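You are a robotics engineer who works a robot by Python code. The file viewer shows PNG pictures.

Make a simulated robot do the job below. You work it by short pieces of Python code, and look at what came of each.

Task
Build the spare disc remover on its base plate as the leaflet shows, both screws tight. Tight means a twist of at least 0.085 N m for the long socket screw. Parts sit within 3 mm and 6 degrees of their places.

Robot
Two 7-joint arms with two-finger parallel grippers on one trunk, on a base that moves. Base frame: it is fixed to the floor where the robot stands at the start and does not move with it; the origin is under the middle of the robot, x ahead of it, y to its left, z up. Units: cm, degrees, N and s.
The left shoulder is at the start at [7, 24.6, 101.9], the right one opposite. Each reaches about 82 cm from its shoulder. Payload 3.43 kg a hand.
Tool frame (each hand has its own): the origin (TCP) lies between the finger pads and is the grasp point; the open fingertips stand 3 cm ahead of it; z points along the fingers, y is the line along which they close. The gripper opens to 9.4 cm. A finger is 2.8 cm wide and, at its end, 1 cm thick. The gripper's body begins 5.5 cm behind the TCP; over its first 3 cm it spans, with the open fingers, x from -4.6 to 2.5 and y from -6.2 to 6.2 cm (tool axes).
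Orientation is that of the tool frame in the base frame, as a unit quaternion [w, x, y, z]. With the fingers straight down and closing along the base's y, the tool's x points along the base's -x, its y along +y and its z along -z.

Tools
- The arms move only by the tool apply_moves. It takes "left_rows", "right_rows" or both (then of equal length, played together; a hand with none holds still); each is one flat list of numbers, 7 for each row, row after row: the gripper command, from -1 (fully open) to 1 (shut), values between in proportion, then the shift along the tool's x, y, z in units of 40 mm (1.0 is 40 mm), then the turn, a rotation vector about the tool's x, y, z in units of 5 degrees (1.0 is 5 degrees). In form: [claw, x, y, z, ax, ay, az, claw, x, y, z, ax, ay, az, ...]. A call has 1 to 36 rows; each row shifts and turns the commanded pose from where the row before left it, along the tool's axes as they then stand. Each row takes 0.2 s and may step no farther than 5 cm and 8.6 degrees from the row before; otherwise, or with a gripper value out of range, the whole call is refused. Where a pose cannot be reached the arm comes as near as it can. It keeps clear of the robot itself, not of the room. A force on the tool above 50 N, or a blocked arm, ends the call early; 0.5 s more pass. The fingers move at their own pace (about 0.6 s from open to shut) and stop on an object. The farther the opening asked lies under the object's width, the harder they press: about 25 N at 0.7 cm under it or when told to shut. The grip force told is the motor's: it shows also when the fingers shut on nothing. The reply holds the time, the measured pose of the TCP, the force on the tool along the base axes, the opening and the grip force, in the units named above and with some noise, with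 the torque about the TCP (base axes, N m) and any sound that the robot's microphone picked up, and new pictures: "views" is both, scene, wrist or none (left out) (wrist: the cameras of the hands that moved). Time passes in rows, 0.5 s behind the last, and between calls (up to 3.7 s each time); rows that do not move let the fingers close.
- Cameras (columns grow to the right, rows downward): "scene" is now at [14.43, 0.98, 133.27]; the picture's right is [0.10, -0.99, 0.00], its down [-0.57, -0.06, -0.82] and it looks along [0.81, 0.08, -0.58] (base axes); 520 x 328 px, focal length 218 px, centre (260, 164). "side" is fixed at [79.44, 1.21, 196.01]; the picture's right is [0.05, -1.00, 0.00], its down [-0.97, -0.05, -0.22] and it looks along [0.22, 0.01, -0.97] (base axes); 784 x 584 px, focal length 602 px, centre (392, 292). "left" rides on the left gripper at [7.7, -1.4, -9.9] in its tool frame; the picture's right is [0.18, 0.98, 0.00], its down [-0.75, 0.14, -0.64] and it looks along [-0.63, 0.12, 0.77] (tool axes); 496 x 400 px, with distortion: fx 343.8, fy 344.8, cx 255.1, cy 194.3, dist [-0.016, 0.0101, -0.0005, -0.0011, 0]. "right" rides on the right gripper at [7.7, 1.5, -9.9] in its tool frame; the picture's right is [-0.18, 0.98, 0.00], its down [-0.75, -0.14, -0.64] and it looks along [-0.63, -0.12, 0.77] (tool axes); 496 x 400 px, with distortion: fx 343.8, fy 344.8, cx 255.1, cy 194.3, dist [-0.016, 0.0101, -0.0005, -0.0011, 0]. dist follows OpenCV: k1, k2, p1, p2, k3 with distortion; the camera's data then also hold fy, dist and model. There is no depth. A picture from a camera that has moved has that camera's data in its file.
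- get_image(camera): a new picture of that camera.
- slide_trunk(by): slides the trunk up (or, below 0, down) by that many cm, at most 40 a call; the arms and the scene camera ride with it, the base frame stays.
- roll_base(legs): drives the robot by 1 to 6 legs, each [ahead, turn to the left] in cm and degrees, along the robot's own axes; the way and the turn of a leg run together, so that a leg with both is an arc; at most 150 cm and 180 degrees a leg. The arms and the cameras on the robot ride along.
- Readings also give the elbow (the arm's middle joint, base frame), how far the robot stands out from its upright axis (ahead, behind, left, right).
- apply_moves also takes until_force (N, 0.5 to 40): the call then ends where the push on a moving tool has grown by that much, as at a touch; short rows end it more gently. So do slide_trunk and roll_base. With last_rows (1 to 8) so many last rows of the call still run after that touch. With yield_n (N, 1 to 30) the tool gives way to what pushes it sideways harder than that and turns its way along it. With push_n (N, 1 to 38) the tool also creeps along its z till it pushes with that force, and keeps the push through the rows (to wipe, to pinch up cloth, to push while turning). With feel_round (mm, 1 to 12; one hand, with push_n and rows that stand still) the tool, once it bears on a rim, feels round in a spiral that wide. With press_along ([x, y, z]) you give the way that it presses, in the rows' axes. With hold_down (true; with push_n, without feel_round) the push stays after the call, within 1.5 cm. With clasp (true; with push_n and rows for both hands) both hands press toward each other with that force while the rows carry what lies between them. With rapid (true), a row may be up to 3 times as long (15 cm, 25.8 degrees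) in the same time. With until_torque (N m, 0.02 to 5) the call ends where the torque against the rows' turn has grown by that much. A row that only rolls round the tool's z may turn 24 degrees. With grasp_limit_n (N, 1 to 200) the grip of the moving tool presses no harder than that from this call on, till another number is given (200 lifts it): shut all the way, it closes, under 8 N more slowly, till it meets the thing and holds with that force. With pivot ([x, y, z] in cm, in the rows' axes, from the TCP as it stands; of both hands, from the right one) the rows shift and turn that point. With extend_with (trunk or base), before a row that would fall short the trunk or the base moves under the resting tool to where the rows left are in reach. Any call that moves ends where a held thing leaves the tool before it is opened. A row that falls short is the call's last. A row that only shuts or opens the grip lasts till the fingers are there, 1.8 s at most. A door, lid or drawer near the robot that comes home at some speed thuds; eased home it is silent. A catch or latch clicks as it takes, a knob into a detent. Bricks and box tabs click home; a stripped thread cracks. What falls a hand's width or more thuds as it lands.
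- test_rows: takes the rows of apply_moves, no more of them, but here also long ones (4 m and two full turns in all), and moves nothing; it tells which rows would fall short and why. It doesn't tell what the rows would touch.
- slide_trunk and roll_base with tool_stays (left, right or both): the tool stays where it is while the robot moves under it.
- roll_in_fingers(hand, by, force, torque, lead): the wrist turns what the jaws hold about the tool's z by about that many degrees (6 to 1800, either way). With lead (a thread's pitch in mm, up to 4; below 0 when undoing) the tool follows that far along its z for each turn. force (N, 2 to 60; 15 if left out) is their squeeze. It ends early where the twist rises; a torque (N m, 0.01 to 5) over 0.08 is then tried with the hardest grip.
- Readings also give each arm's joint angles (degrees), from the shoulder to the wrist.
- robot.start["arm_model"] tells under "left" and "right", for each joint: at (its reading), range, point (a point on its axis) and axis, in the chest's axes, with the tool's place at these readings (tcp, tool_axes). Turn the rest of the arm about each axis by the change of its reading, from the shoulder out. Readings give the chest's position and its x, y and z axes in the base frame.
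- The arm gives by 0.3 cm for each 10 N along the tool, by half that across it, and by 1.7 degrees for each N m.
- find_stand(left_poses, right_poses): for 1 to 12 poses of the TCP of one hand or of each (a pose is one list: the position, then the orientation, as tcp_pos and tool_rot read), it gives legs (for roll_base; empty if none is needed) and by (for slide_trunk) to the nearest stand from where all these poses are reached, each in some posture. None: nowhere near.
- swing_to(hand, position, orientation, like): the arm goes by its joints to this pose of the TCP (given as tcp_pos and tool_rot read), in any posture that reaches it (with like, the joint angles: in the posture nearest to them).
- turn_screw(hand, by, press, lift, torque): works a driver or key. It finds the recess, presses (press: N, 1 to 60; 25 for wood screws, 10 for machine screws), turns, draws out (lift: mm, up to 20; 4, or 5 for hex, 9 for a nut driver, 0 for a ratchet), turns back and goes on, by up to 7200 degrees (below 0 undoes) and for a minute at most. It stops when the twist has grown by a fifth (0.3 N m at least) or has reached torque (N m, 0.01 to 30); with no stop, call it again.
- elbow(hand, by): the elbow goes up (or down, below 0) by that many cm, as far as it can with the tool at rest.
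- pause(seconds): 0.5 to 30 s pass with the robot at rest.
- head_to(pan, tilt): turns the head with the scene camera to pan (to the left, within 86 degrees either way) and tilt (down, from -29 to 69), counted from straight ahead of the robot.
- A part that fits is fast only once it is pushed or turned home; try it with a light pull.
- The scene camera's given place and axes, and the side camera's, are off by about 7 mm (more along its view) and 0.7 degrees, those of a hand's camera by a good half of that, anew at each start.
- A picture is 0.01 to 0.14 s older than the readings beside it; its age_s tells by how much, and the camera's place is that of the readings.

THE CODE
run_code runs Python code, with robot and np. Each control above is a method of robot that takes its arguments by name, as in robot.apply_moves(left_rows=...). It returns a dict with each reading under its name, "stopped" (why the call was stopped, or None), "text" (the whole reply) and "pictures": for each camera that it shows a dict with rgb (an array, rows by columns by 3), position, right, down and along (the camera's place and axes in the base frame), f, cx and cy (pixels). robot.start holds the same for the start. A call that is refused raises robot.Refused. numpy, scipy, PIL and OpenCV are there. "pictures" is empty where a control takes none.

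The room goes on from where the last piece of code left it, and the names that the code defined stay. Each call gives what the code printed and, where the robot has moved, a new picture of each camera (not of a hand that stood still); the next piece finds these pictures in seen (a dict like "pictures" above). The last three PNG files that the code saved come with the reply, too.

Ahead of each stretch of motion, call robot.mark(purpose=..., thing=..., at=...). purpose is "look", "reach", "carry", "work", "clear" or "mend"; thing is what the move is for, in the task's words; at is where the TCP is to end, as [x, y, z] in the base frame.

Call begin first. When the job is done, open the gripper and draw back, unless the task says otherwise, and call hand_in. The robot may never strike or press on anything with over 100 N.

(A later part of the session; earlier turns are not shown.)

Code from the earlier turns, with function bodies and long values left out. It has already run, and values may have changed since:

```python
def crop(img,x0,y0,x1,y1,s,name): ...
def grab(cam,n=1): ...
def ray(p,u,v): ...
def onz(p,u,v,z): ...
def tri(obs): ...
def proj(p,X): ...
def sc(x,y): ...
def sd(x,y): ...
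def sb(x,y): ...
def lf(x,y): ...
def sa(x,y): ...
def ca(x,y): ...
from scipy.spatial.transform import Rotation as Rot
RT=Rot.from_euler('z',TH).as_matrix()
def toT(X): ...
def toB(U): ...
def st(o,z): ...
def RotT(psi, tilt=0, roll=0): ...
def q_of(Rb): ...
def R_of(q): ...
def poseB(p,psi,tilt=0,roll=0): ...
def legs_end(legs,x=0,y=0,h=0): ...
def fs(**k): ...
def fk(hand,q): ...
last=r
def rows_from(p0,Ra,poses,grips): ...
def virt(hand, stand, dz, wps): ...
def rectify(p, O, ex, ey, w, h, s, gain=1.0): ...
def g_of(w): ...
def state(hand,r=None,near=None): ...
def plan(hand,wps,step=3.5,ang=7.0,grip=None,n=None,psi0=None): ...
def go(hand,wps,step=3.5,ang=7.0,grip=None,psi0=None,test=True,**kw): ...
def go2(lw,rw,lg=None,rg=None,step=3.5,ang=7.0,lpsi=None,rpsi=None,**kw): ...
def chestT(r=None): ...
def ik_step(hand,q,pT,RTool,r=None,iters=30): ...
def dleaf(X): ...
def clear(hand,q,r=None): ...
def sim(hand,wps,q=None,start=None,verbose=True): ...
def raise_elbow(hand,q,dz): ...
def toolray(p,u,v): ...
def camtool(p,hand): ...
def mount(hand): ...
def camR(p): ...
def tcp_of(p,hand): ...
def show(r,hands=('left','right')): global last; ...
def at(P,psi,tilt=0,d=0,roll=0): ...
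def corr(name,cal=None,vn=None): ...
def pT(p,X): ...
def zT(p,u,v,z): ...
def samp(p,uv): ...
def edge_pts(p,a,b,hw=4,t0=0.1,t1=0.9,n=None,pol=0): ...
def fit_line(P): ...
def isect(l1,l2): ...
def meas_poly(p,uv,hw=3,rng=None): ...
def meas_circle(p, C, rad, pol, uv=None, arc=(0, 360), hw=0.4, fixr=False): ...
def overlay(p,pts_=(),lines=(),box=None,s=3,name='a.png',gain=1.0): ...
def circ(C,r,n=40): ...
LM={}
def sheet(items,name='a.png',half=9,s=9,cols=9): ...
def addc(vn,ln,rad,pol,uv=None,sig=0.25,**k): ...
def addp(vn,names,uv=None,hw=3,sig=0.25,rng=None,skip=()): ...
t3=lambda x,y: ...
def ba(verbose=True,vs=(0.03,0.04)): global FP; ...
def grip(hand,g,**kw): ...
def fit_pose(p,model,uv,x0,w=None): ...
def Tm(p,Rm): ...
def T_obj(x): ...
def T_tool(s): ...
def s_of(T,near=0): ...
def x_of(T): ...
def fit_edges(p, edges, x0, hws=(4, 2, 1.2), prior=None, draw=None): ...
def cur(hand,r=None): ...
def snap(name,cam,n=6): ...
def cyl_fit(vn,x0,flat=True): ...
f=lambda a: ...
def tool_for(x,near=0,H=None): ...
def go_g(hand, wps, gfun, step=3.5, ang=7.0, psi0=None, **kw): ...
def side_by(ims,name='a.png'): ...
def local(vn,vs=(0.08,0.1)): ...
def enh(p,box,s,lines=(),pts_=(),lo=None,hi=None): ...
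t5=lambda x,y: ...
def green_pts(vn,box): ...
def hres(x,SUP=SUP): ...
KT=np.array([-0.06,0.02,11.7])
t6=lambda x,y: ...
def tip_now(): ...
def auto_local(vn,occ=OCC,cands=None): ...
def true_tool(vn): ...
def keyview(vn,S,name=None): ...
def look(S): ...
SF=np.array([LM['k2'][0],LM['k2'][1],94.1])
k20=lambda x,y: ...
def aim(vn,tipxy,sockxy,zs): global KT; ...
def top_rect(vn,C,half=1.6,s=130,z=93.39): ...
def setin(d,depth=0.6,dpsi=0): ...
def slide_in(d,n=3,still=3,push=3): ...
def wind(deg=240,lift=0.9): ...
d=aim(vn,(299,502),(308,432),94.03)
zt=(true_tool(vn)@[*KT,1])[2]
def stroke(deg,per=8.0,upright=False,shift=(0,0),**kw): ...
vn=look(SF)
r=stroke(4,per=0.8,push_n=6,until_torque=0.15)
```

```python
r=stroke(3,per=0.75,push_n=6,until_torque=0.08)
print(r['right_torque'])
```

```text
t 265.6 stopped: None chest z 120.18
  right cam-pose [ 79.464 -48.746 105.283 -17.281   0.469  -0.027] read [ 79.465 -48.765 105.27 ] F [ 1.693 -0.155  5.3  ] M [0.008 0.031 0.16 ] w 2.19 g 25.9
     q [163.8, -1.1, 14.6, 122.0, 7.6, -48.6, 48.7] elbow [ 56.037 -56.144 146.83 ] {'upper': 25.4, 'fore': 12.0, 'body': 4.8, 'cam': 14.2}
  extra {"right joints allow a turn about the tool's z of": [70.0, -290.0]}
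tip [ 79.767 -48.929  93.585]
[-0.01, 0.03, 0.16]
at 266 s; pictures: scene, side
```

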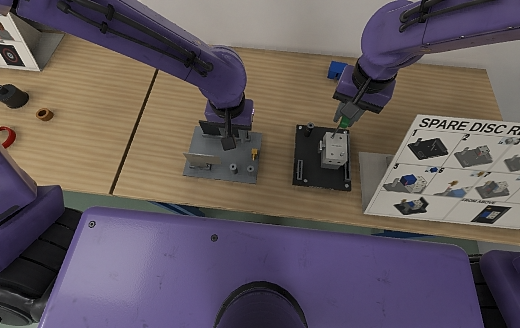

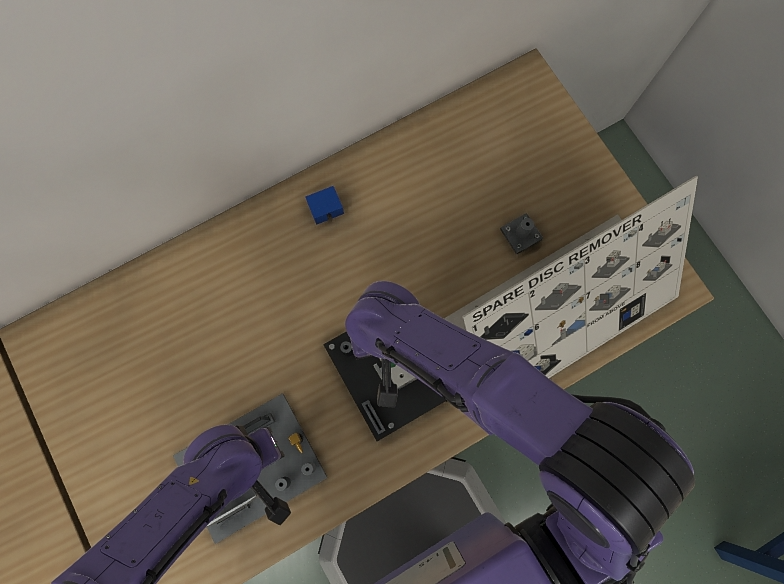

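```python
vn=look(SF)
SN=np.array([LM['k0'][0],LM['k0'][1],94.45])
side_by([top_rect(v,SN,0.7,240,94.45) for v in ('R16','R17',vn,'R19','R23')],'a.png')
sim('right',[at((SN[0],SN[1],93.6),ps,0,KT) for ps in (0,30,60,90,120,150,180,210,230,180,90,0,-40,-70)]);
```

```text
post [ 0.086 -0.034] 1.007
   bBL [ 0.055 -0.08 ] 0.501
local R30 [-0.    -0.055 -0.029  0.041  0.037  0.008] rms 0.688653956746689
R30 tip [ 79.707 -48.881  93.566] socket [ 79.639 -48.854  94.03 ]
(np.float64(74.1783391767069), np.float64(-51.15647884246654), np.float64(105.29985102299618), 0, 0, 0) q [170.  10.  15. 134.  -7. -47.  41.] elbow [ 52.8 -61.8 147.9] {'upper': 25.4, 'fore': 10.3, 'body': 1.8, 'cam': 13.1} min 1.8 err 0.0000
(np.float64(74.17152632277426), np.float64(-51.29102021787836), np.float64(105.29985102299618), 30, 0, 0) q [168.  18.  18. 134. -18. -51.  22.] elbow [ 53.7 -65.7 146.7] {'upper': 25.4, 'fore': 10.3, 'body': 1.3, 'cam': 10.3} min 1.3 err 0.0000
(np.float64(74.23289690590224), np.float64(-51.410942893811416), np.float64(105.29985102299618), 60, 0, 0) q [164.  27.  21. 134. -27. -57.   2.] elbow [ 54.8 -69.5 144.9] {'upper': 25.4, 'fore': 10.2, 'body': 3.6, 'cam': 7.0} min 1.4 err 0.0000
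(np.float64(74.34600672790265), np.float64(-51.48411368609526), np.float64(105.29985102299618), 90, 0, 0) q [160.  35.  25. 134. -34. -63. -19.] elbow [ 55.9 -72.9 142.4] {'upper': 25.4, 'fore': 10.1, 'body': 5.5, 'cam': 3.6} min 3.6 err 0.0000
(np.float64(74.48054810331448), np.float64(-51.4909265400279), np.float64(105.29985102299618), 120, 0, 0) q [156.  41.  31. 133. -38. -70. -42.] elbow [ 56.9 -75.5 139.8] {'upper': 25.2, 'fore': 10.1, 'body': 4.9, 'cam': 2.4} min 2.3 err 0.0000
(np.float64(74.60047077924753), np.float64(-51.429555956899925), np.float64(105.29985102299618), 150, 0, 0) q [150.  47.  36. 133. -41. -76. -67.] elbow [ 57.7 -77.4 137.3] {'upper': 24.2, 'fore': 10.1, 'body': 2.2, 'cam': 4.8} min 2.2 err 0.0000
(np.float64(74.67364157153138), np.float64(-51.31644613489951), np.float64(105.29985102299618), 180, 0, 0) q [145.  51.  42. 133. -43. -82. -92.] elbow [ 58.4 -78.6 135.1] {'upper': 22.9, 'fore': 10.1, 'body': 1.7, 'cam': 8.3} min 1.2 err 0.0000
(np.float64(74.68045442546402), np.float64(-51.181904759487686), np.float64(105.29985102299618), 210, 0, 0) q [ 139.   54.   47.  133.  -44.  -86. -119.] elbow [ 59.  -79.5 133.2] {'upper': 21.5, 'fore': 10.0, 'body': 1.2, 'cam': 11.6} min 1.2 err 0.0000
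(np.float64(74.6464485230643), np.float64(-51.098163161839125), np.float64(105.29985102299618), 230, 0, 0) q [ 136.   55.   51.  133.  -45.  -89. -137.] elbow [ 59.3 -79.9 132.1] {'upper': 20.5, 'fore': 9.9, 'body': 1.0, 'cam': 13.3} min 0.4 err 0.0001
(np.float64(74.67364157153138), np.float64(-51.31644613489951), np.float64(105.29985102299618), 180, 0, 0) q [145.  51.  42. 133. -43. -82. -92.] elbow [ 58.4 -78.7 135.1] {'upper': 22.9, 'fore': 10.1, 'body': 1.7, 'cam': 8.3} min 0.5 err 0.0000
(np.float64(74.34600672790265), np.float64(-51.48411368609526), np.float64(105.29985102299618), 90, 0, 0) q [160.  35.  26. 134. -34. -64. -18.] elbow [ 55.9 -73.1 142.2] {'upper': 25.4, 'fore': 10.1, 'body': 5.5, 'cam': 3.6} min 1.2 err 0.0000
(np.float64(74.1783391767069), np.float64(-51.15647884246654), np.float64(105.29985102299618), 0, 0, 0) q [170.  11.  15. 134.  -8. -47.  42.] elbow [ 52.9 -62.2 147.8] {'upper': 25.4, 'fore': 10.3, 'body': 1.8, 'cam': 13.1} min 1.4 err 0.0000
(np.float64(74.28769104727523), np.float64(-51.01600433973787), np.float64(105.29985102299618), -40, 0, 0) q [170.   9.  15. 134.  -5. -47.  80.] elbow [ 52.8 -61.2 148. ] {'upper': 25.4, 'fore': 10.4, 'body': 1.9, 'cam': 15.5} min 0.6 err 0.0000
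(np.float64(74.4164487182186), np.float64(-50.97639046780328), np.float64(105.29985102299618), -70, 0, 0) q [170.   8.  15. 133.  -4. -47. 109.] elbow [ 52.8 -60.8 148. ] {'upper': 25.4, 'fore': 10.4, 'body': 3.7, 'cam': 15.9} min 2.4 err 0.0000
at 266 s; pictures: a.png
```

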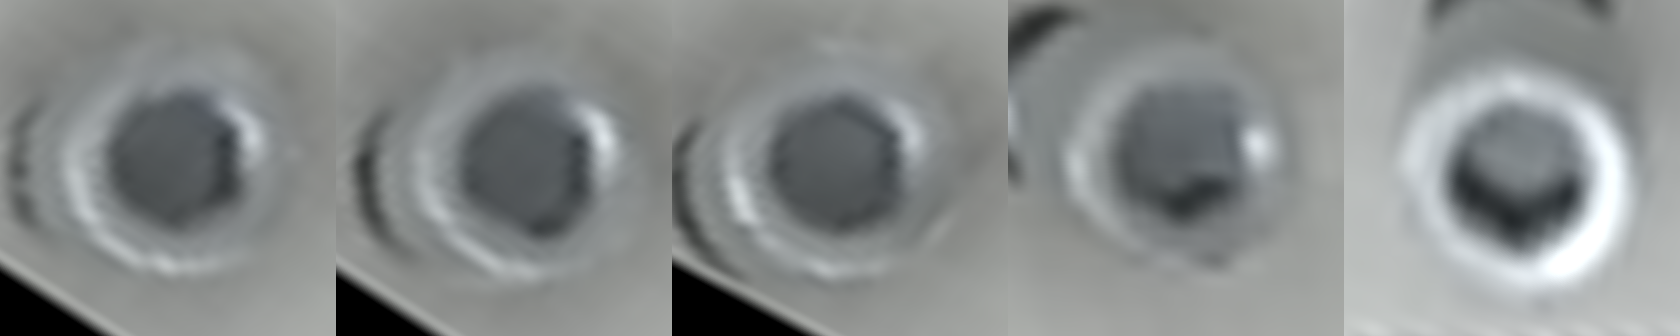

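```python
s0=state('right')
robot.mark(purpose="work",thing="near long socket screw",at=list(toB([SN[0],SN[1],105.3])))
go('right',[s0+[0,0,0.3,2,0,0],s0+[0,0,2.2,3,0,0],at((77,-49.6,96),80,0,KT),at((SN[0],SN[1],95.05),180,0,KT)],step=0.9,ang=8)
vn=look(SN)
```

```text
t 272.7 stopped: None chest z 120.19
  right cam-pose [ 74.597 -51.279 106.567 179.345  -0.115  -0.226] read [ 74.59  -51.377 106.54 ] F [-0.191 -0.473 -0.7  ] M [-0.047 -0.017  0.01 ] w 2.19 g 24.7
     q [147.7, 50.5, 41.2, 132.9, -40.3, -82.5, -92.5] elbow [ 57.597 -78.394 135.65 ] {'upper': 23.6, 'fore': 11.1, 'body': 1.6, 'cam': 8.6}
  extra {"right joints allow a turn about the tool's z of": [300.0, -90.0]}
   bFR [0.03  0.011] 0.477
local R31 [ 0.009  0.015  0.003 -0.013  0.007  0.004] rms 0.05971146990618808
R31 tip [ 74.355 -51.159  94.876] socket [ 74.426 -51.236  94.45 ]
at 273 s; pictures: scene, right, side, a.png
```

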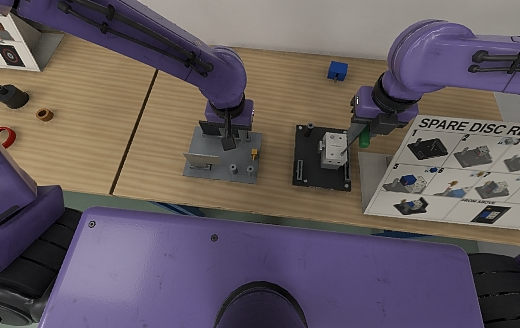

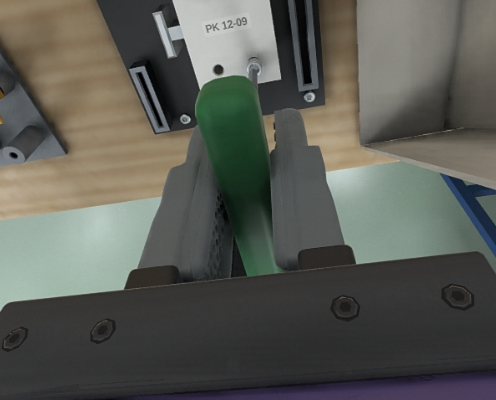

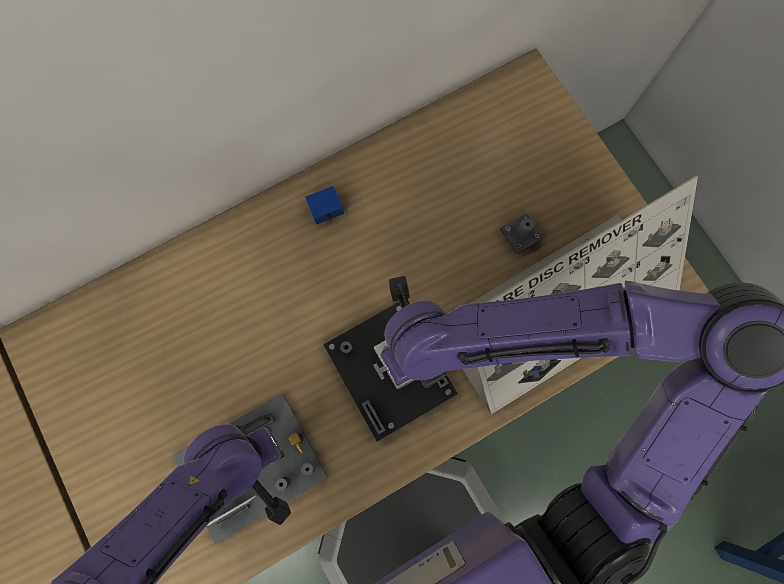

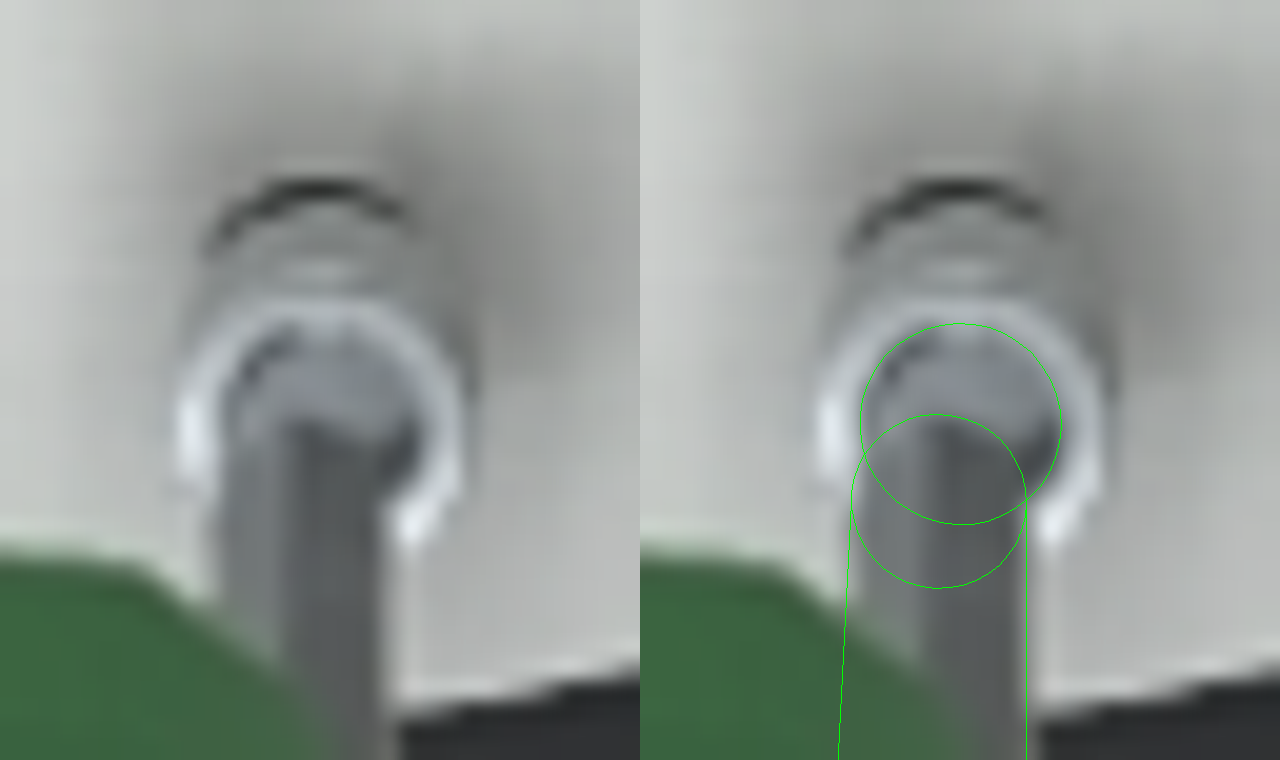

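```python
d=aim(vn,(300,505),(322,425),94.45);setin(d*[.7,.7,1]);vn=look(SN)
zt=(true_tool(vn)@[*KT,1])[2]
if zt<94.25:
    r=stroke(300,per=8.4,push_n=8,until_torque=0.11)
    vn=look(SN)
```

```text
KT [-0.258 -0.079 11.7  ] shift [ 0.08  -0.081 -0.426]
t 274.9 stopped: stopped in row 8 (right hand): the force on the tool changed by as much as was asked; the commanded pose now lies on the row's line, as far along as the tool got chest z 120.18
  right cam-pose [ 74.678 -51.371 105.848 179.25   -0.012  -0.218] read [ 74.656 -51.385 105.81 ] F [0.688 0.864 0.4  ] M [-0.014 -0.003 -0.01 ] w 2.19 g 25.4
     q [146.8, 50.5, 40.7, 133.0, -41.8, -81.3, -92.5] elbow [ 58.146 -78.396 135.66 ] {'upper': 23.4, 'fore': 10.5, 'body': 1.7, 'cam': 8.3}
  extra {"right joints allow a turn about the tool's z of": [300.0, -90.0], 'stopped in row 8 (right hand)': "the force on the tool changed by as much as was asked; the commanded pose now lies on the row's line, as far along as the tool got"}
tip [ 74.425 -51.244  94.148]
   bFR [ 0.008 -0.004] 0.464
   bFL [-0.006 -0.045] 0.486
local R32 [-0.012  0.01  -0.031 -0.003 -0.018  0.007] rms 0.33619286302987844
R32 tip [ 74.439 -51.229  94.179] socket [ 74.426 -51.236  94.45 ]
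t 282.6 stopped: None chest z 120.27
  right cam-pose [  74.621  -51.059  105.656 -120.542   -0.322    0.176] read [ 74.632 -51.058 105.62 ] F [ 0.227 -0.747  6.6  ] M [ 0.002  0.058 -0.01 ] w 2.19 g 24.8
     q [171.1, 5.8, 13.7, 133.0, 0.4, -46.5, 155.2] elbow [ 52.038 -59.99  148.17 ] {'upper': 25.5, 'fore': 10.6, 'body': 1.9, 'cam': 14.0}
  extra {"right joints allow a turn about the tool's z of": [10.0, -360.0]}
tip [ 74.487 -51.202  93.955]
   k1 [0.115 0.015] 0.324
   k3 [0.114 0.03 ] 0.33
   bFL [ 0.085 -0.051] 0.499
local R33 [-0.05   0.087  0.01   0.017 -0.108  0.077] rms 0.7250740804595843
R33 tip [ 74.383 -51.2    94.   ] socket [ 74.426 -51.236  94.45 ]
at 283 s; pictures: scene, right, side, a.png
```

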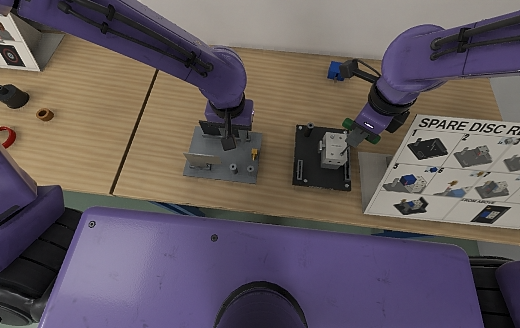

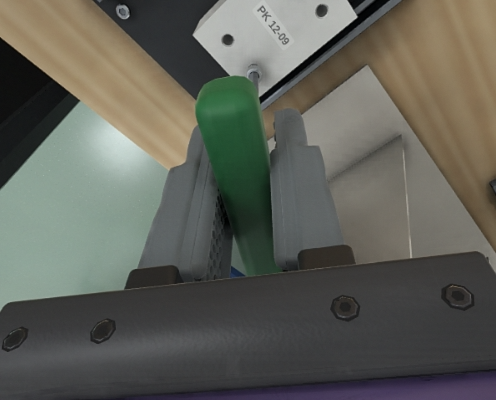

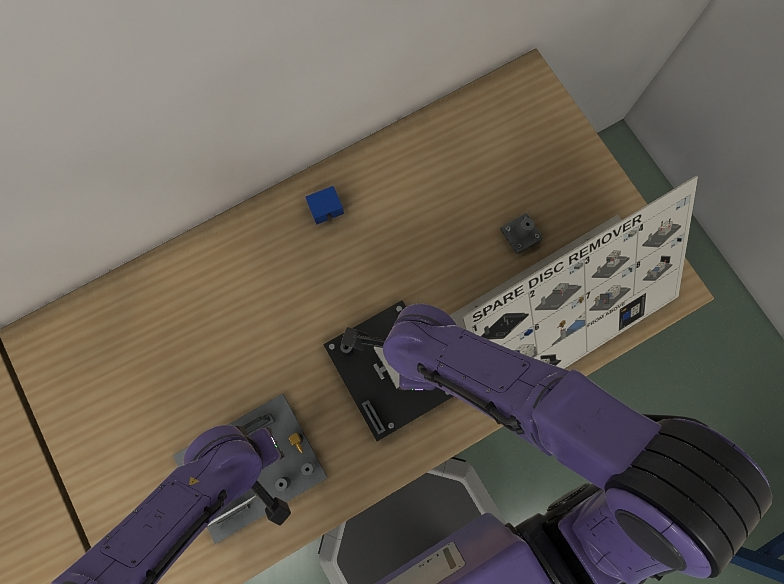

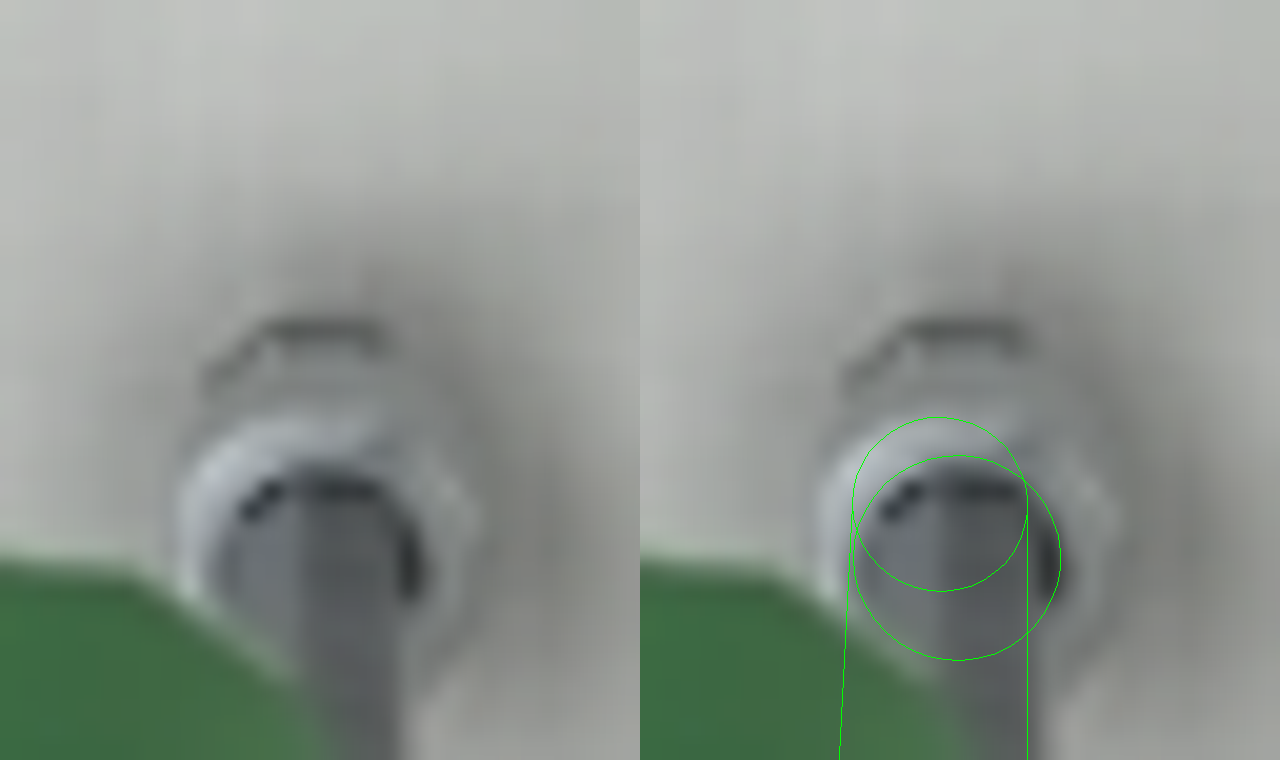

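```python
SN[2]=94.37
wind(300,1.0);vn=look(SN)
```

```text
t 286.8 stopped: None chest z 120.06
  right cam-pose [ 74.661 -51.228 106.418 179.542  -0.035   0.187] read [ 74.572 -51.258 106.41 ] F [ 0.695 -0.217 -0.5  ] M [-0.005 -0.008 -0.02 ] w 2.19 g 25.2
     q [121.8, 60.3, 67.8, 132.5, -43.3, -101.8, -78.8] elbow [ 60.314 -81.471 127.78 ] {'upper': 16.9, 'fore': 10.1, 'body': 1.9, 'cam': 8.8}
  extra {"right joints allow a turn about the tool's z of": [300.0, -100.0]}
   bFR [ 0.058 -0.063] 0.493
   bFL [ 0.019 -0.12 ] 0.481
local R34 [-0.048  0.04  -0.029 -0.026 -0.055  0.017] rms 0.5146093593976283
R34 tip [ 74.402 -51.116  94.769] socket [ 74.426 -51.236  94.37 ]
at 287 s; pictures: scene, right, side, a.png
```

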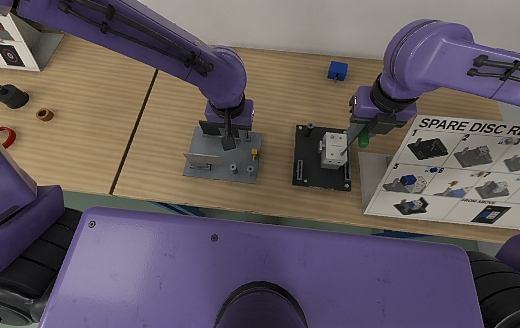

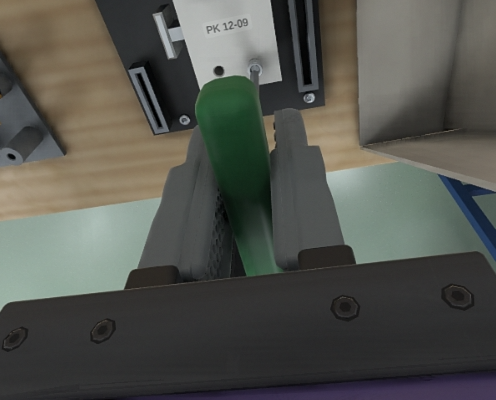

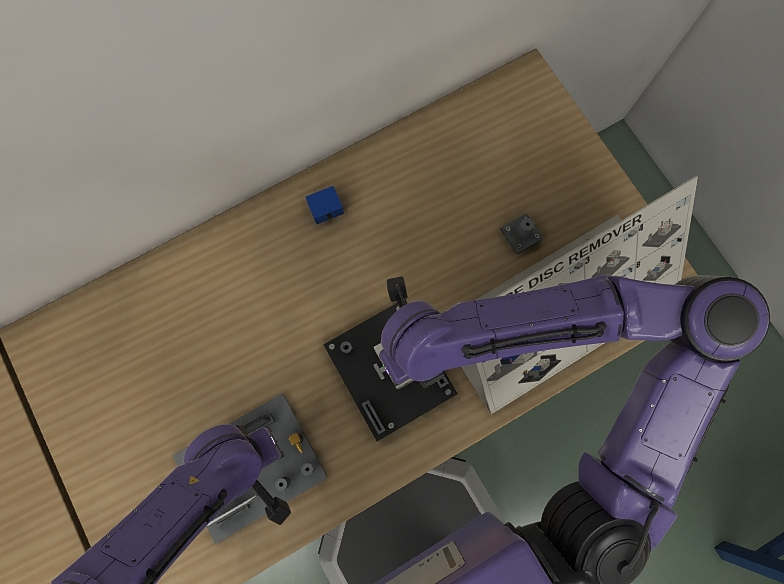

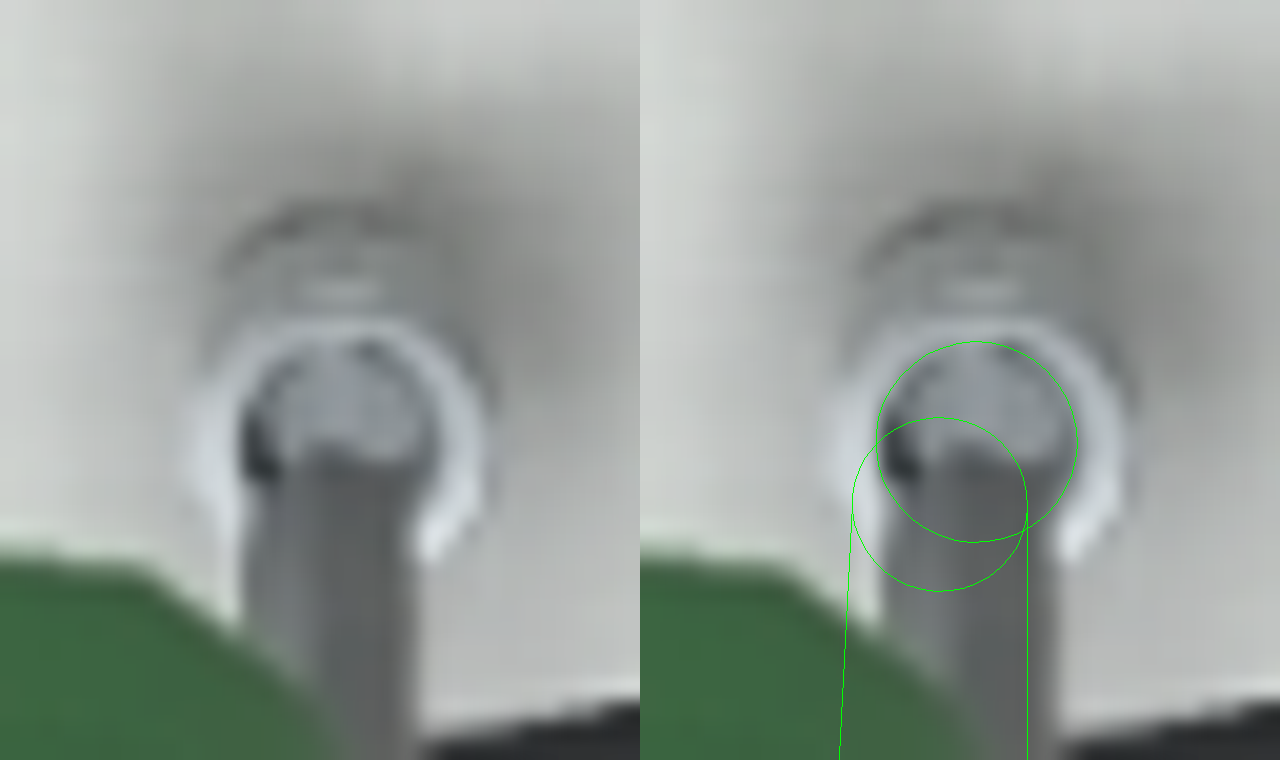

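```python
def cycle(tipxy,sockxy,deg=300,per=8.4):
    global vn
    d=aim(vn,tipxy,sockxy,SN[2]);setin(d*[.7,.7,1]);vn=look(SN)
    tp=(true_tool(vn)@[*KT,1])[:3];e=SN-tp
    if tp[2]<SN[2]-0.15 or np.linalg.norm(e[:2])<0.08:
        r=stroke(deg,per=per,push_n=5,until_torque=0.11,shift=e[:2]*(0.7 if tp[2]>=SN[2]-0.15 else 0))
        vn=look(SN)
        if r['stopped'] is None:
            SN[2]-=deg/3600
            if deg==300: wind(300,1.0);vn=look(SN)
cycle((331,530),(340,443))
```

```text
KT [-0.353  0.003 11.7  ] shift [ 0.119 -0.051 -0.399]
t 289.0 stopped: stopped in row 8 (right hand): the force on the tool changed by as much as was asked; the commanded pose now lies on the row's line, as far along as the tool got chest z 120.05
  right cam-pose [ 74.808 -51.195 105.729 179.499   0.051   0.245] read [ 74.783 -51.229 105.66 ] F [-0.117  0.914  0.7  ] M [0.019 0.011 0.03 ] w 2.19 g 24.7
     q [121.0, 60.3, 67.1, 132.6, -44.8, -100.8, -79.2] elbow [ 60.275 -81.002 127.57 ] {'upper': 16.6, 'fore': 9.4, 'body': 1.8, 'cam': 8.5}
  extra {"right joints allow a turn about the tool's z of": [310.0, -100.0], 'stopped in row 8 (right hand)': "the force on the tool changed by as much as was asked; the commanded pose now lies on the row's line, as far along as the tool got"}
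tip [ 74.444 -51.244  94.03 ]
   bFR [ 0.06  -0.026] 0.471
local R35 [-0.011  0.034  0.01  -0.03  -0.01   0.002] rms 0.12096611179783495
R35 tip [ 74.403 -51.221  94.048] socket [ 74.426 -51.236  94.37 ]
t 296.8 stopped: None chest z 120.06
  right cam-pose [  74.473  -50.987  105.639 -120.607   -0.266    0.481] read [ 74.454 -50.965 105.61 ] F [-0.528  0.107  3.6  ] M [0.005 0.008 0.   ] w 2.19 g 24.4
     q [170.9, 7.5, 14.5, 133.5, -2.9, -46.4, 158.3] elbow [ 52.775 -60.581 148.34 ] {'upper': 25.3, 'fore': 10.5, 'body': 1.9, 'cam': 14.0}
  extra {"right joints allow a turn about the tool's z of": [10.0, -360.0]}
tip [ 74.407 -51.296  93.938]
   k1 [-0.008 -0.002] 0.327
   k3 [ 0.012 -0.026] 0.325
   bFL [-0.046 -0.027] 0.506
local R36 [-0.008 -0.017  0.035  0.04  -0.021  0.044] rms 0.5609117415729208
R36 tip [ 74.404 -51.285  93.895] socket [ 74.426 -51.236  94.37 ]
t 300.7 stopped: None chest z 120.04
  right cam-pose [ 74.784 -51.259 106.506 179.726  -0.091  -0.101] read [ 74.739 -51.296 106.5  ] F [ 0.914  0.117 -0.1  ] M [0.019 0.011 0.05 ] w 2.19 g 25.3
     q [122.8, 60.5, 66.6, 132.5, -43.4, -100.9, -80.0] elbow [ 59.939 -81.787 128.11 ] {'upper': 17.1, 'fore': 10.0, 'body': 1.8, 'cam': 8.8}
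  extra {"right joints allow a turn about the tool's z of": [300.0, -100.0]}
   bFR [-0.018 -0.002] 0.483
local R37 [-0.002 -0.009 -0.002  0.008 -0.002 -0.002] rms 0.033788932444238494
R37 tip [ 74.462 -51.239  94.8  ] socket [ 74.426 -51.236  94.287]
at 301 s; pictures: scene, side, a.png
```

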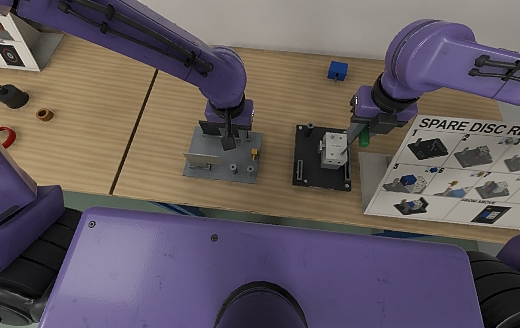

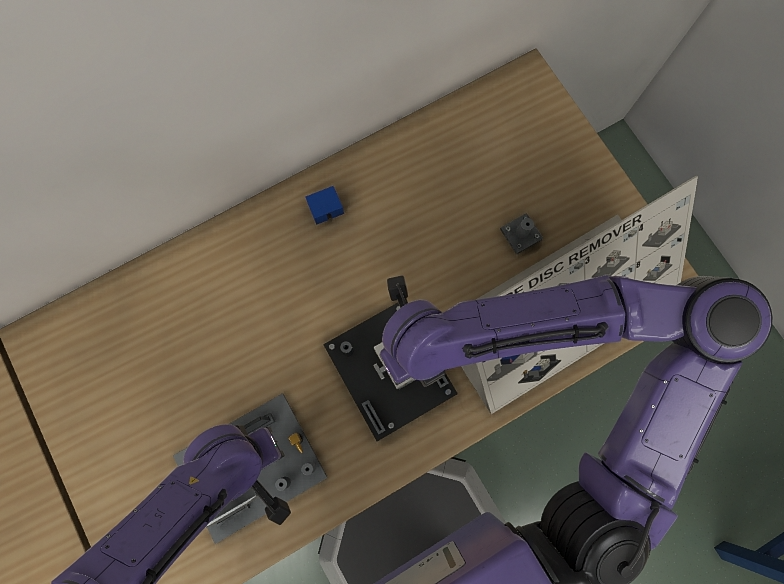

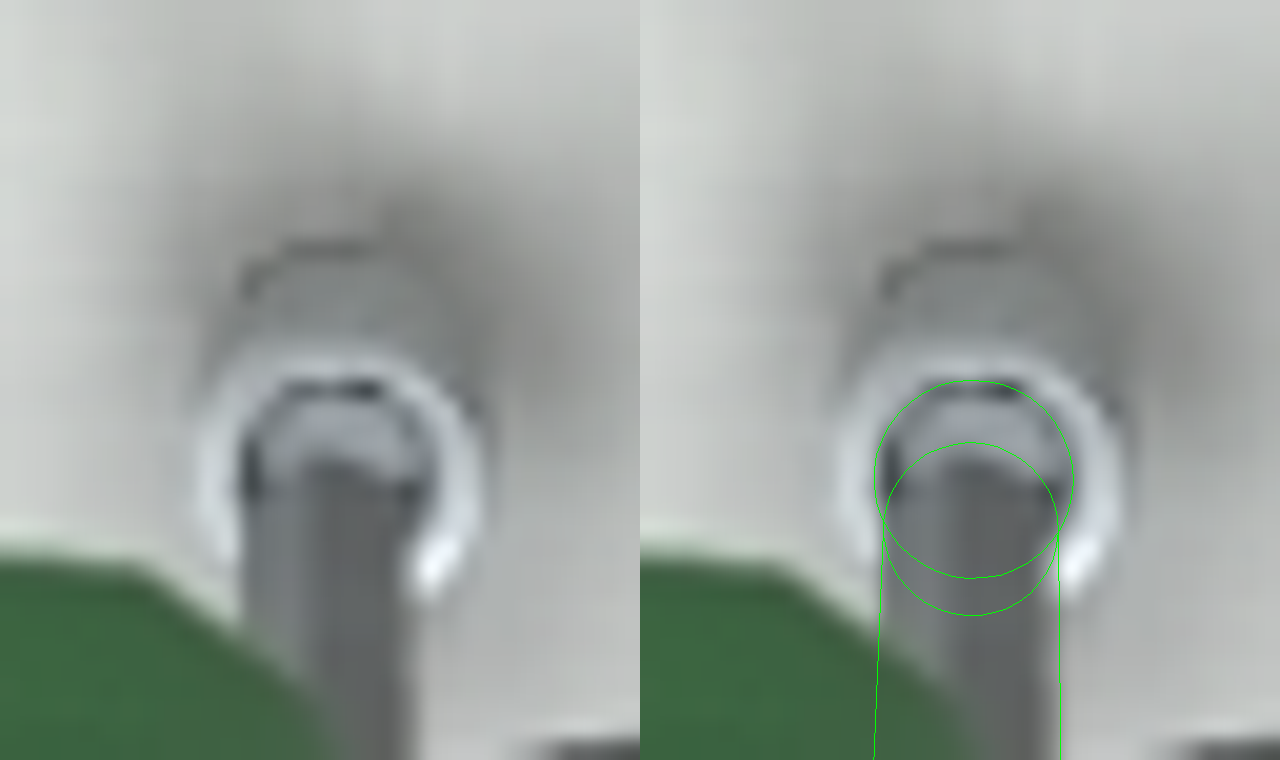

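```python
cycle((329,540),(338,480))
```

```text
KT [-0.383 -0.01  11.7  ] shift [-0.008 -0.023 -0.513]
t 303.1 stopped: stopped in row 8 (right hand): the force on the tool changed by as much as was asked; the commanded pose now lies on the row's line, as far along as the tool got chest z 120.03
  right cam-pose [ 74.75  -51.323 105.627 179.585  -0.112  -0.204] read [ 74.678 -51.352 105.61 ] F [ 0.253 -0.525  0.3  ] M [ 0.102  0.028 -0.03 ] w 2.19 g 25.2
     q [122.0, 60.7, 66.0, 132.8, -45.3, -99.7, -80.3] elbow [ 59.786 -81.327 127.73 ] {'upper': 16.9, 'fore': 9.3, 'body': 1.6, 'cam': 8.4}
  extra {"right joints allow a turn about the tool's z of": [310.0, -100.0], 'stopped in row 8 (right hand)': "the force on the tool changed by as much as was asked; the commanded pose now lies on the row's line, as far along as the tool got"}
tip [ 74.39  -51.269  93.926]
   bFR [ 0.009 -0.021] 0.489
local R38 [-0.012  0.006  0.003 -0.006 -0.01  -0.002] rms 0.046361636011447487
R38 tip [ 74.384 -51.252  93.928] socket [ 74.426 -51.236  94.287]
t 310.8 stopped: None chest z 120.13
  right cam-pose [  74.613  -50.908  105.555 -120.373    0.004    0.432] read [ 74.562 -50.928 105.46 ] F [-0.669  0.439  5.3  ] M [0.05  0.039 0.   ] w 2.19 g 24.8
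     q [171.0, 5.1, 14.0, 133.1, 0.5, -46.2, 155.2] elbow [ 52.415 -59.472 148.16 ] {'upper': 25.4, 'fore': 10.6, 'body': 2.1, 'cam': 14.2}
  extra {"right joints allow a turn about the tool's z of": [10.0, -360.0]}
tip [ 74.487 -51.279  93.855]
   k1 [ 0.099 -0.017] 0.327
   k3 [ 0.106 -0.022] 0.326
   bFL [ 0.054 -0.057] 0.505
local R39 [-0.07   0.036  0.037  0.023 -0.075  0.059] rms 0.6396463284426076
R39 tip [ 74.39  -51.252  93.847] socket [ 74.426 -51.236  94.287]
t 314.9 stopped: None chest z 120.22
  right cam-pose [ 74.863 -51.286 106.374 179.598   0.015   0.096] read [ 74.911 -51.325 106.31 ] F [-0.776 -0.088 -0.7  ] M [-0.014 -0.003  0.   ] w 2.19 g 25.0
     q [122.7, 60.4, 66.5, 132.3, -43.5, -101.0, -79.9] elbow [ 59.753 -81.305 128.14 ] {'upper': 17.2, 'fore': 10.1, 'body': 1.7, 'cam': 8.9}
  extra {"right joints allow a turn about the tool's z of": [300.0, -100.0]}
   bFR [0.078 0.029] 0.478
   bFL [0.067 0.023] 0.5
local R40 [ 0.024  0.036  0.012 -0.033  0.02   0.013] rms 0.12515761024618502
R40 tip [ 74.424 -51.317  94.693] socket [ 74.426 -51.236  94.203]
at 315 s; pictures: scene, side, a.png
```

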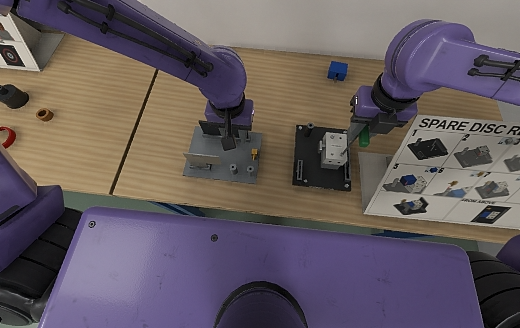

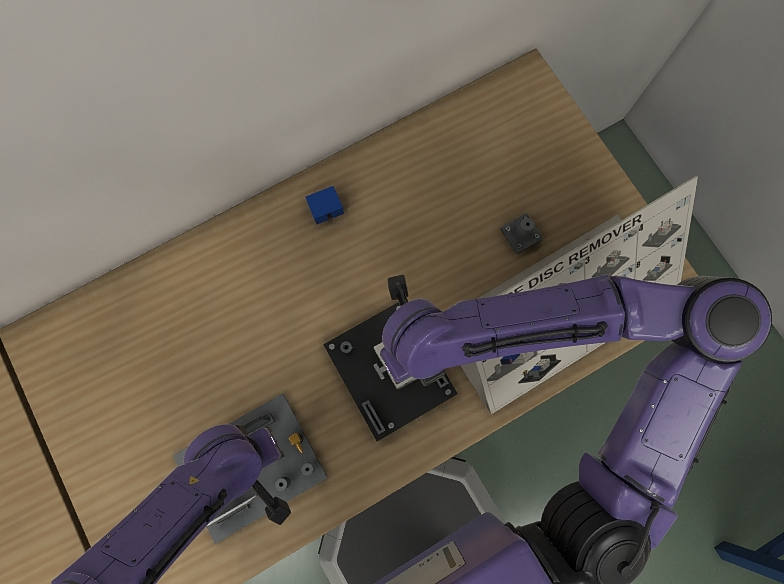

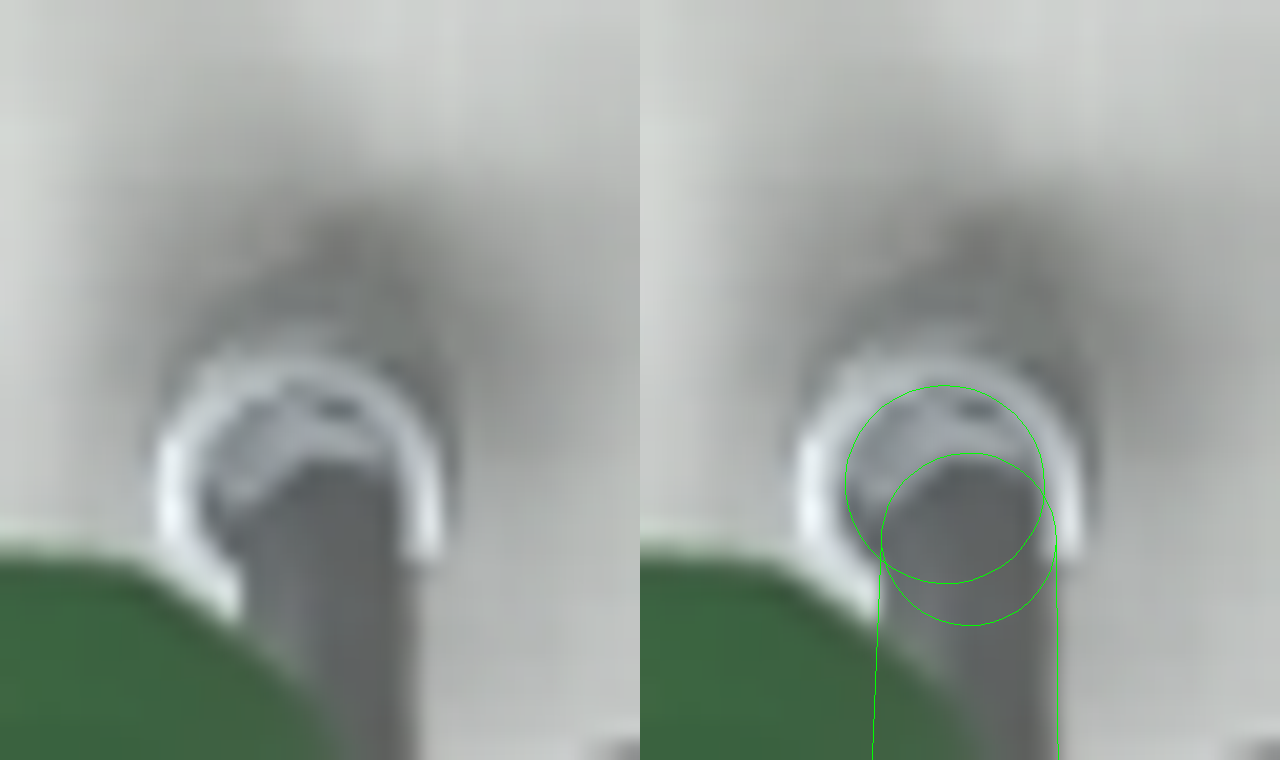

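```python
cycle((329,544),(302,485))
```

```text
KT [-0.396 -0.012 11.7  ] shift [ 0.018  0.087 -0.49 ]
t 317.0 stopped: stopped in row 8 (right hand): the force on the tool changed by as much as was asked; the commanded pose now lies on the row's line, as far along as the tool got chest z 120.22
  right cam-pose [ 74.857 -51.206 105.491 179.625   0.194  -0.024] read [ 74.907 -51.131 105.49 ] F [0.074 1.387 0.8  ] M [ 0.031 -0.008 -0.01 ] w 2.19 g 24.9
     q [121.8, 60.2, 65.9, 132.5, -45.1, -99.8, -80.1] elbow [ 60.257 -81.194 127.96 ] {'upper': 16.9, 'fore': 9.4, 'body': 1.7, 'cam': 8.5}
  extra {"right joints allow a turn about the tool's z of": [310.0, -100.0], 'stopped in row 8 (right hand)': "the force on the tool changed by as much as was asked; the commanded pose now lies on the row's line, as far along as the tool got"}
tip [ 74.422 -51.186  93.793]
   bFR [0.085 0.055] 0.498
local R41 [ 0.039  0.041  0.004 -0.035  0.031  0.014] rms 0.18949911968258168
R41 tip [ 74.366 -51.229  93.821] socket [ 74.426 -51.236  94.203]
t 324.9 stopped: None chest z 120.07
  right cam-pose [  74.667  -50.959  105.416 -120.294   -0.193    0.275] read [ 74.631 -50.95  105.47 ] F [-0.7    0.938  4.8  ] M [ 0.144  0.073 -0.01 ] w 2.19 g 25.7
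     q [171.0, 4.1, 13.6, 133.0, 2.2, -45.7, 153.3] elbow [ 52.215 -58.993 148.07 ] {'upper': 25.5, 'fore': 10.4, 'body': 2.0, 'cam': 14.0}
  extra {"right joints allow a turn about the tool's z of": [10.0, -360.0]}
tip [ 74.525 -51.289  93.715]
   k1 [ 0.076 -0.053] 0.327
   k3 [ 0.08  -0.049] 0.317
   bFL [ 0.035 -0.091] 0.503
local R42 [-0.072  0.015  0.01   0.039 -0.077  0.057] rms 0.548377460385227
R42 tip [ 74.452 -51.23   93.711] socket [ 74.426 -51.236  94.203]
t 329.0 stopped: None chest z 120.04
  right cam-pose [ 74.881 -51.222 106.248 179.973  -0.149   0.035] read [ 74.905 -51.189 106.21 ] F [-0.585  0.384 -1.1  ] M [-0.005 -0.044  0.   ] w 2.19 g 24.5
     q [123.1, 60.3, 66.0, 132.4, -43.9, -100.4, -80.4] elbow [ 59.823 -81.435 128.21 ] {'upper': 17.2, 'fore': 9.9, 'body': 1.7, 'cam': 8.8}
  extra {"right joints allow a turn about the tool's z of": [300.0, -100.0]}
   bFR [0.062 0.051] 0.486
local R43 [ 0.034  0.029  0.002 -0.025  0.028  0.011] rms 0.1539106081349886
R43 tip [ 74.475 -51.257  94.567] socket [ 74.426 -51.236  94.12 ]
at 329 s; pictures: scene, side, a.png
```

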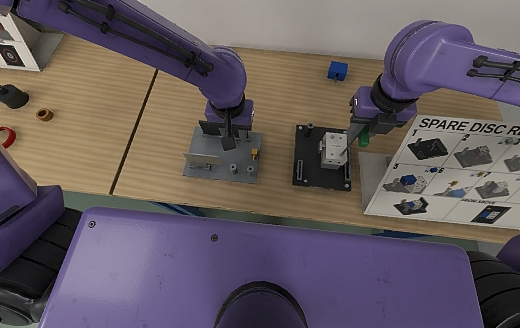

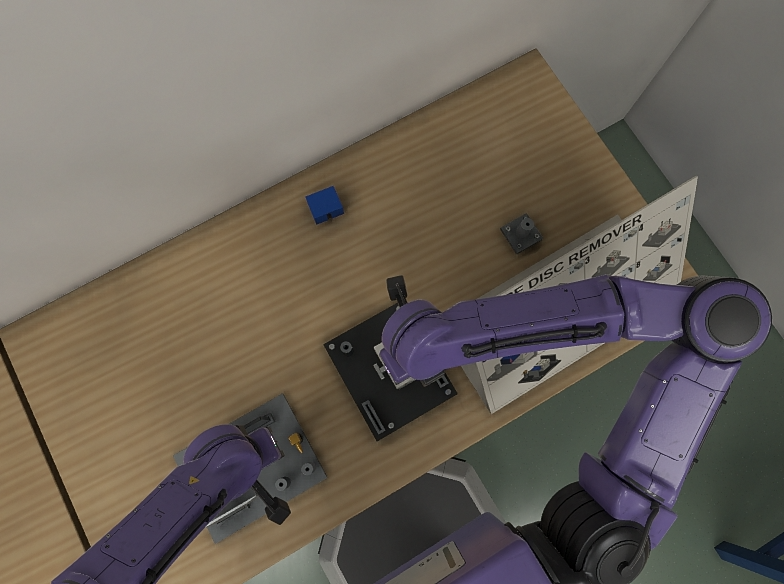

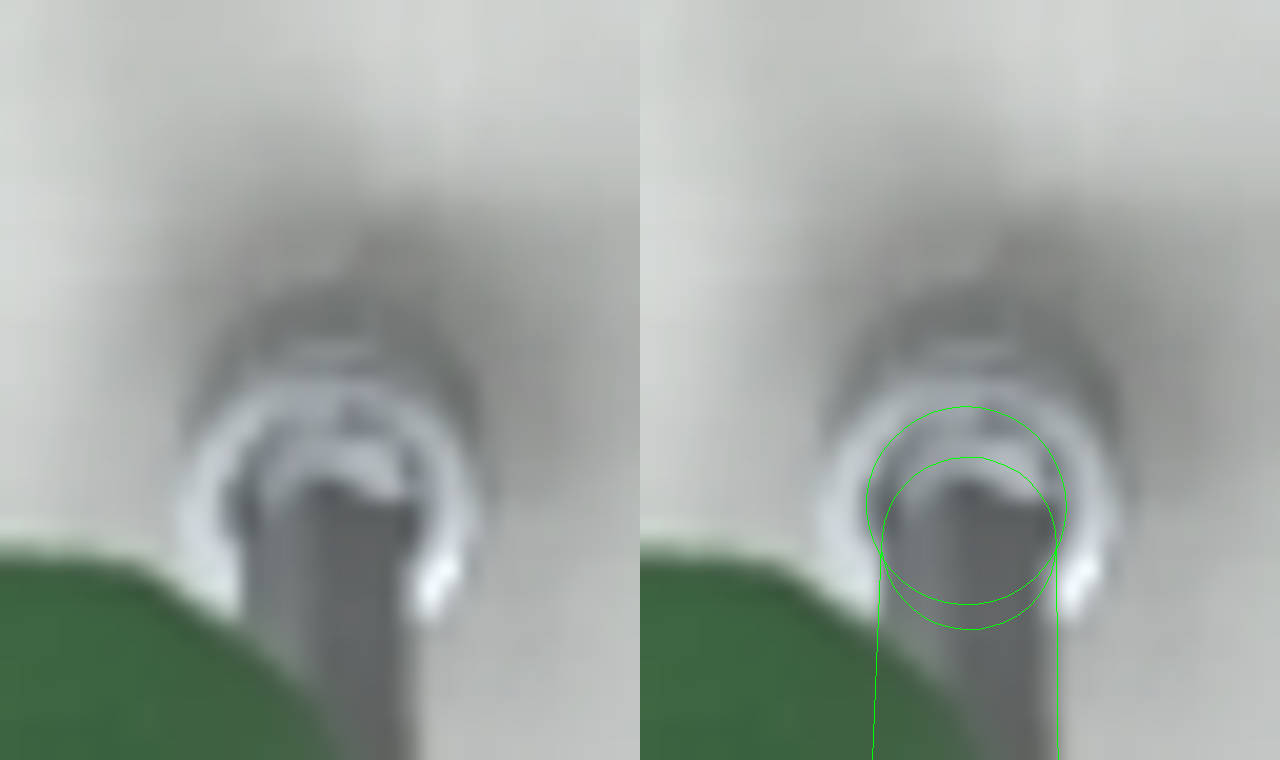

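```python
t0=last['time_s']
cycle((330,560),(326,508),deg=150,per=6)
if last['stopped'] is None and abs(state('right')[3]-30)<3:
    r=stroke(150,per=4.5,push_n=5,until_torque=0.11);vn=look(SN)
```

```text
KT [-0.447 -0.018 11.7  ] shift [-0.002  0.016 -0.447]
t 331.3 stopped: stopped in row 8 (right hand): the force on the tool changed by as much as was asked; the commanded pose now lies on the row's line, as far along as the tool got chest z 120.04
  right cam-pose [ 74.751 -51.27  105.362 179.875  -0.144   0.028] read [ 74.728 -51.313 105.38 ] F [-0.303 -0.279  0.9  ] M [ 0.022 -0.039 -0.01 ] w 2.19 g 25.1
     q [122.2, 60.3, 65.4, 132.7, -45.7, -99.2, -80.5] elbow [ 60.178 -81.405 128.05 ] {'upper': 16.9, 'fore': 9.2, 'body': 1.7, 'cam': 8.4}
  extra {"right joints allow a turn about the tool's z of": [310.0, -100.0], 'stopped in row 8 (right hand)': "the force on the tool changed by as much as was asked; the commanded pose now lies on the row's line, as far along as the tool got"}
tip [ 74.334 -51.257  93.661]
R44 tip [ 74.334 -51.257  93.661] socket [ 74.426 -51.236  94.12 ]
t 336.8 stopped: None chest z 120.13
  right cam-pose [ 74.128 -51.419 105.424  29.84    0.069  -0.18 ] read [ 74.161 -51.466 105.35 ] F [1.218 0.397 6.2  ] M [ 0.054 -0.191  0.03 ] w 2.19 g 25.1
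     q [153.1, 45.3, 33.8, 134.2, -40.4, -74.2, 52.1] elbow [ 57.374 -76.967 138.38 ] {'upper': 24.9, 'fore': 10.3, 'body': 1.4, 'cam': 10.6}
  extra {"right joints allow a turn about the tool's z of": [160.0, -250.0]}
tip [ 74.555 -51.237  93.725]
   k1 [0.099 0.051] 0.348
local R45 [-0.008 -0.075 -0.02   0.046 -0.004 -0.006] rms 0.17273787557155787
R45 tip [ 74.476 -51.276  93.686] socket [ 74.426 -51.236  94.12 ]
t 344.1 stopped: None chest z 120.13
  right cam-pose [  74.902  -50.886  105.317 -120.154    0.622   -0.449] read [ 74.792 -50.924 105.28 ] F [-1.395  1.155  3.3  ] M [0.095 0.236 0.   ] w 2.19 g 25.3
     q [170.6, 1.1, 12.7, 131.7, 7.2, -46.8, 149.4] elbow [ 52.43  -57.281 148.21 ] {'upper': 25.5, 'fore': 10.5, 'body': 2.4, 'cam': 14.3}
  extra {"right joints allow a turn about the tool's z of": [20.0, -360.0]}
tip [ 74.519 -51.327  93.623]
   k1 [0.037 0.047] 0.35
   k3 [0.083 0.032] 0.32
   bFL [ 0.031 -0.003] 0.5
local R46 [-0.01   0.043  0.057  0.015 -0.071  0.062] rms 0.8371020543878244
R46 tip [ 74.455 -51.356  93.605] socket [ 74.426 -51.236  94.078]
at 344 s; pictures: scene, right, side, a.png
```

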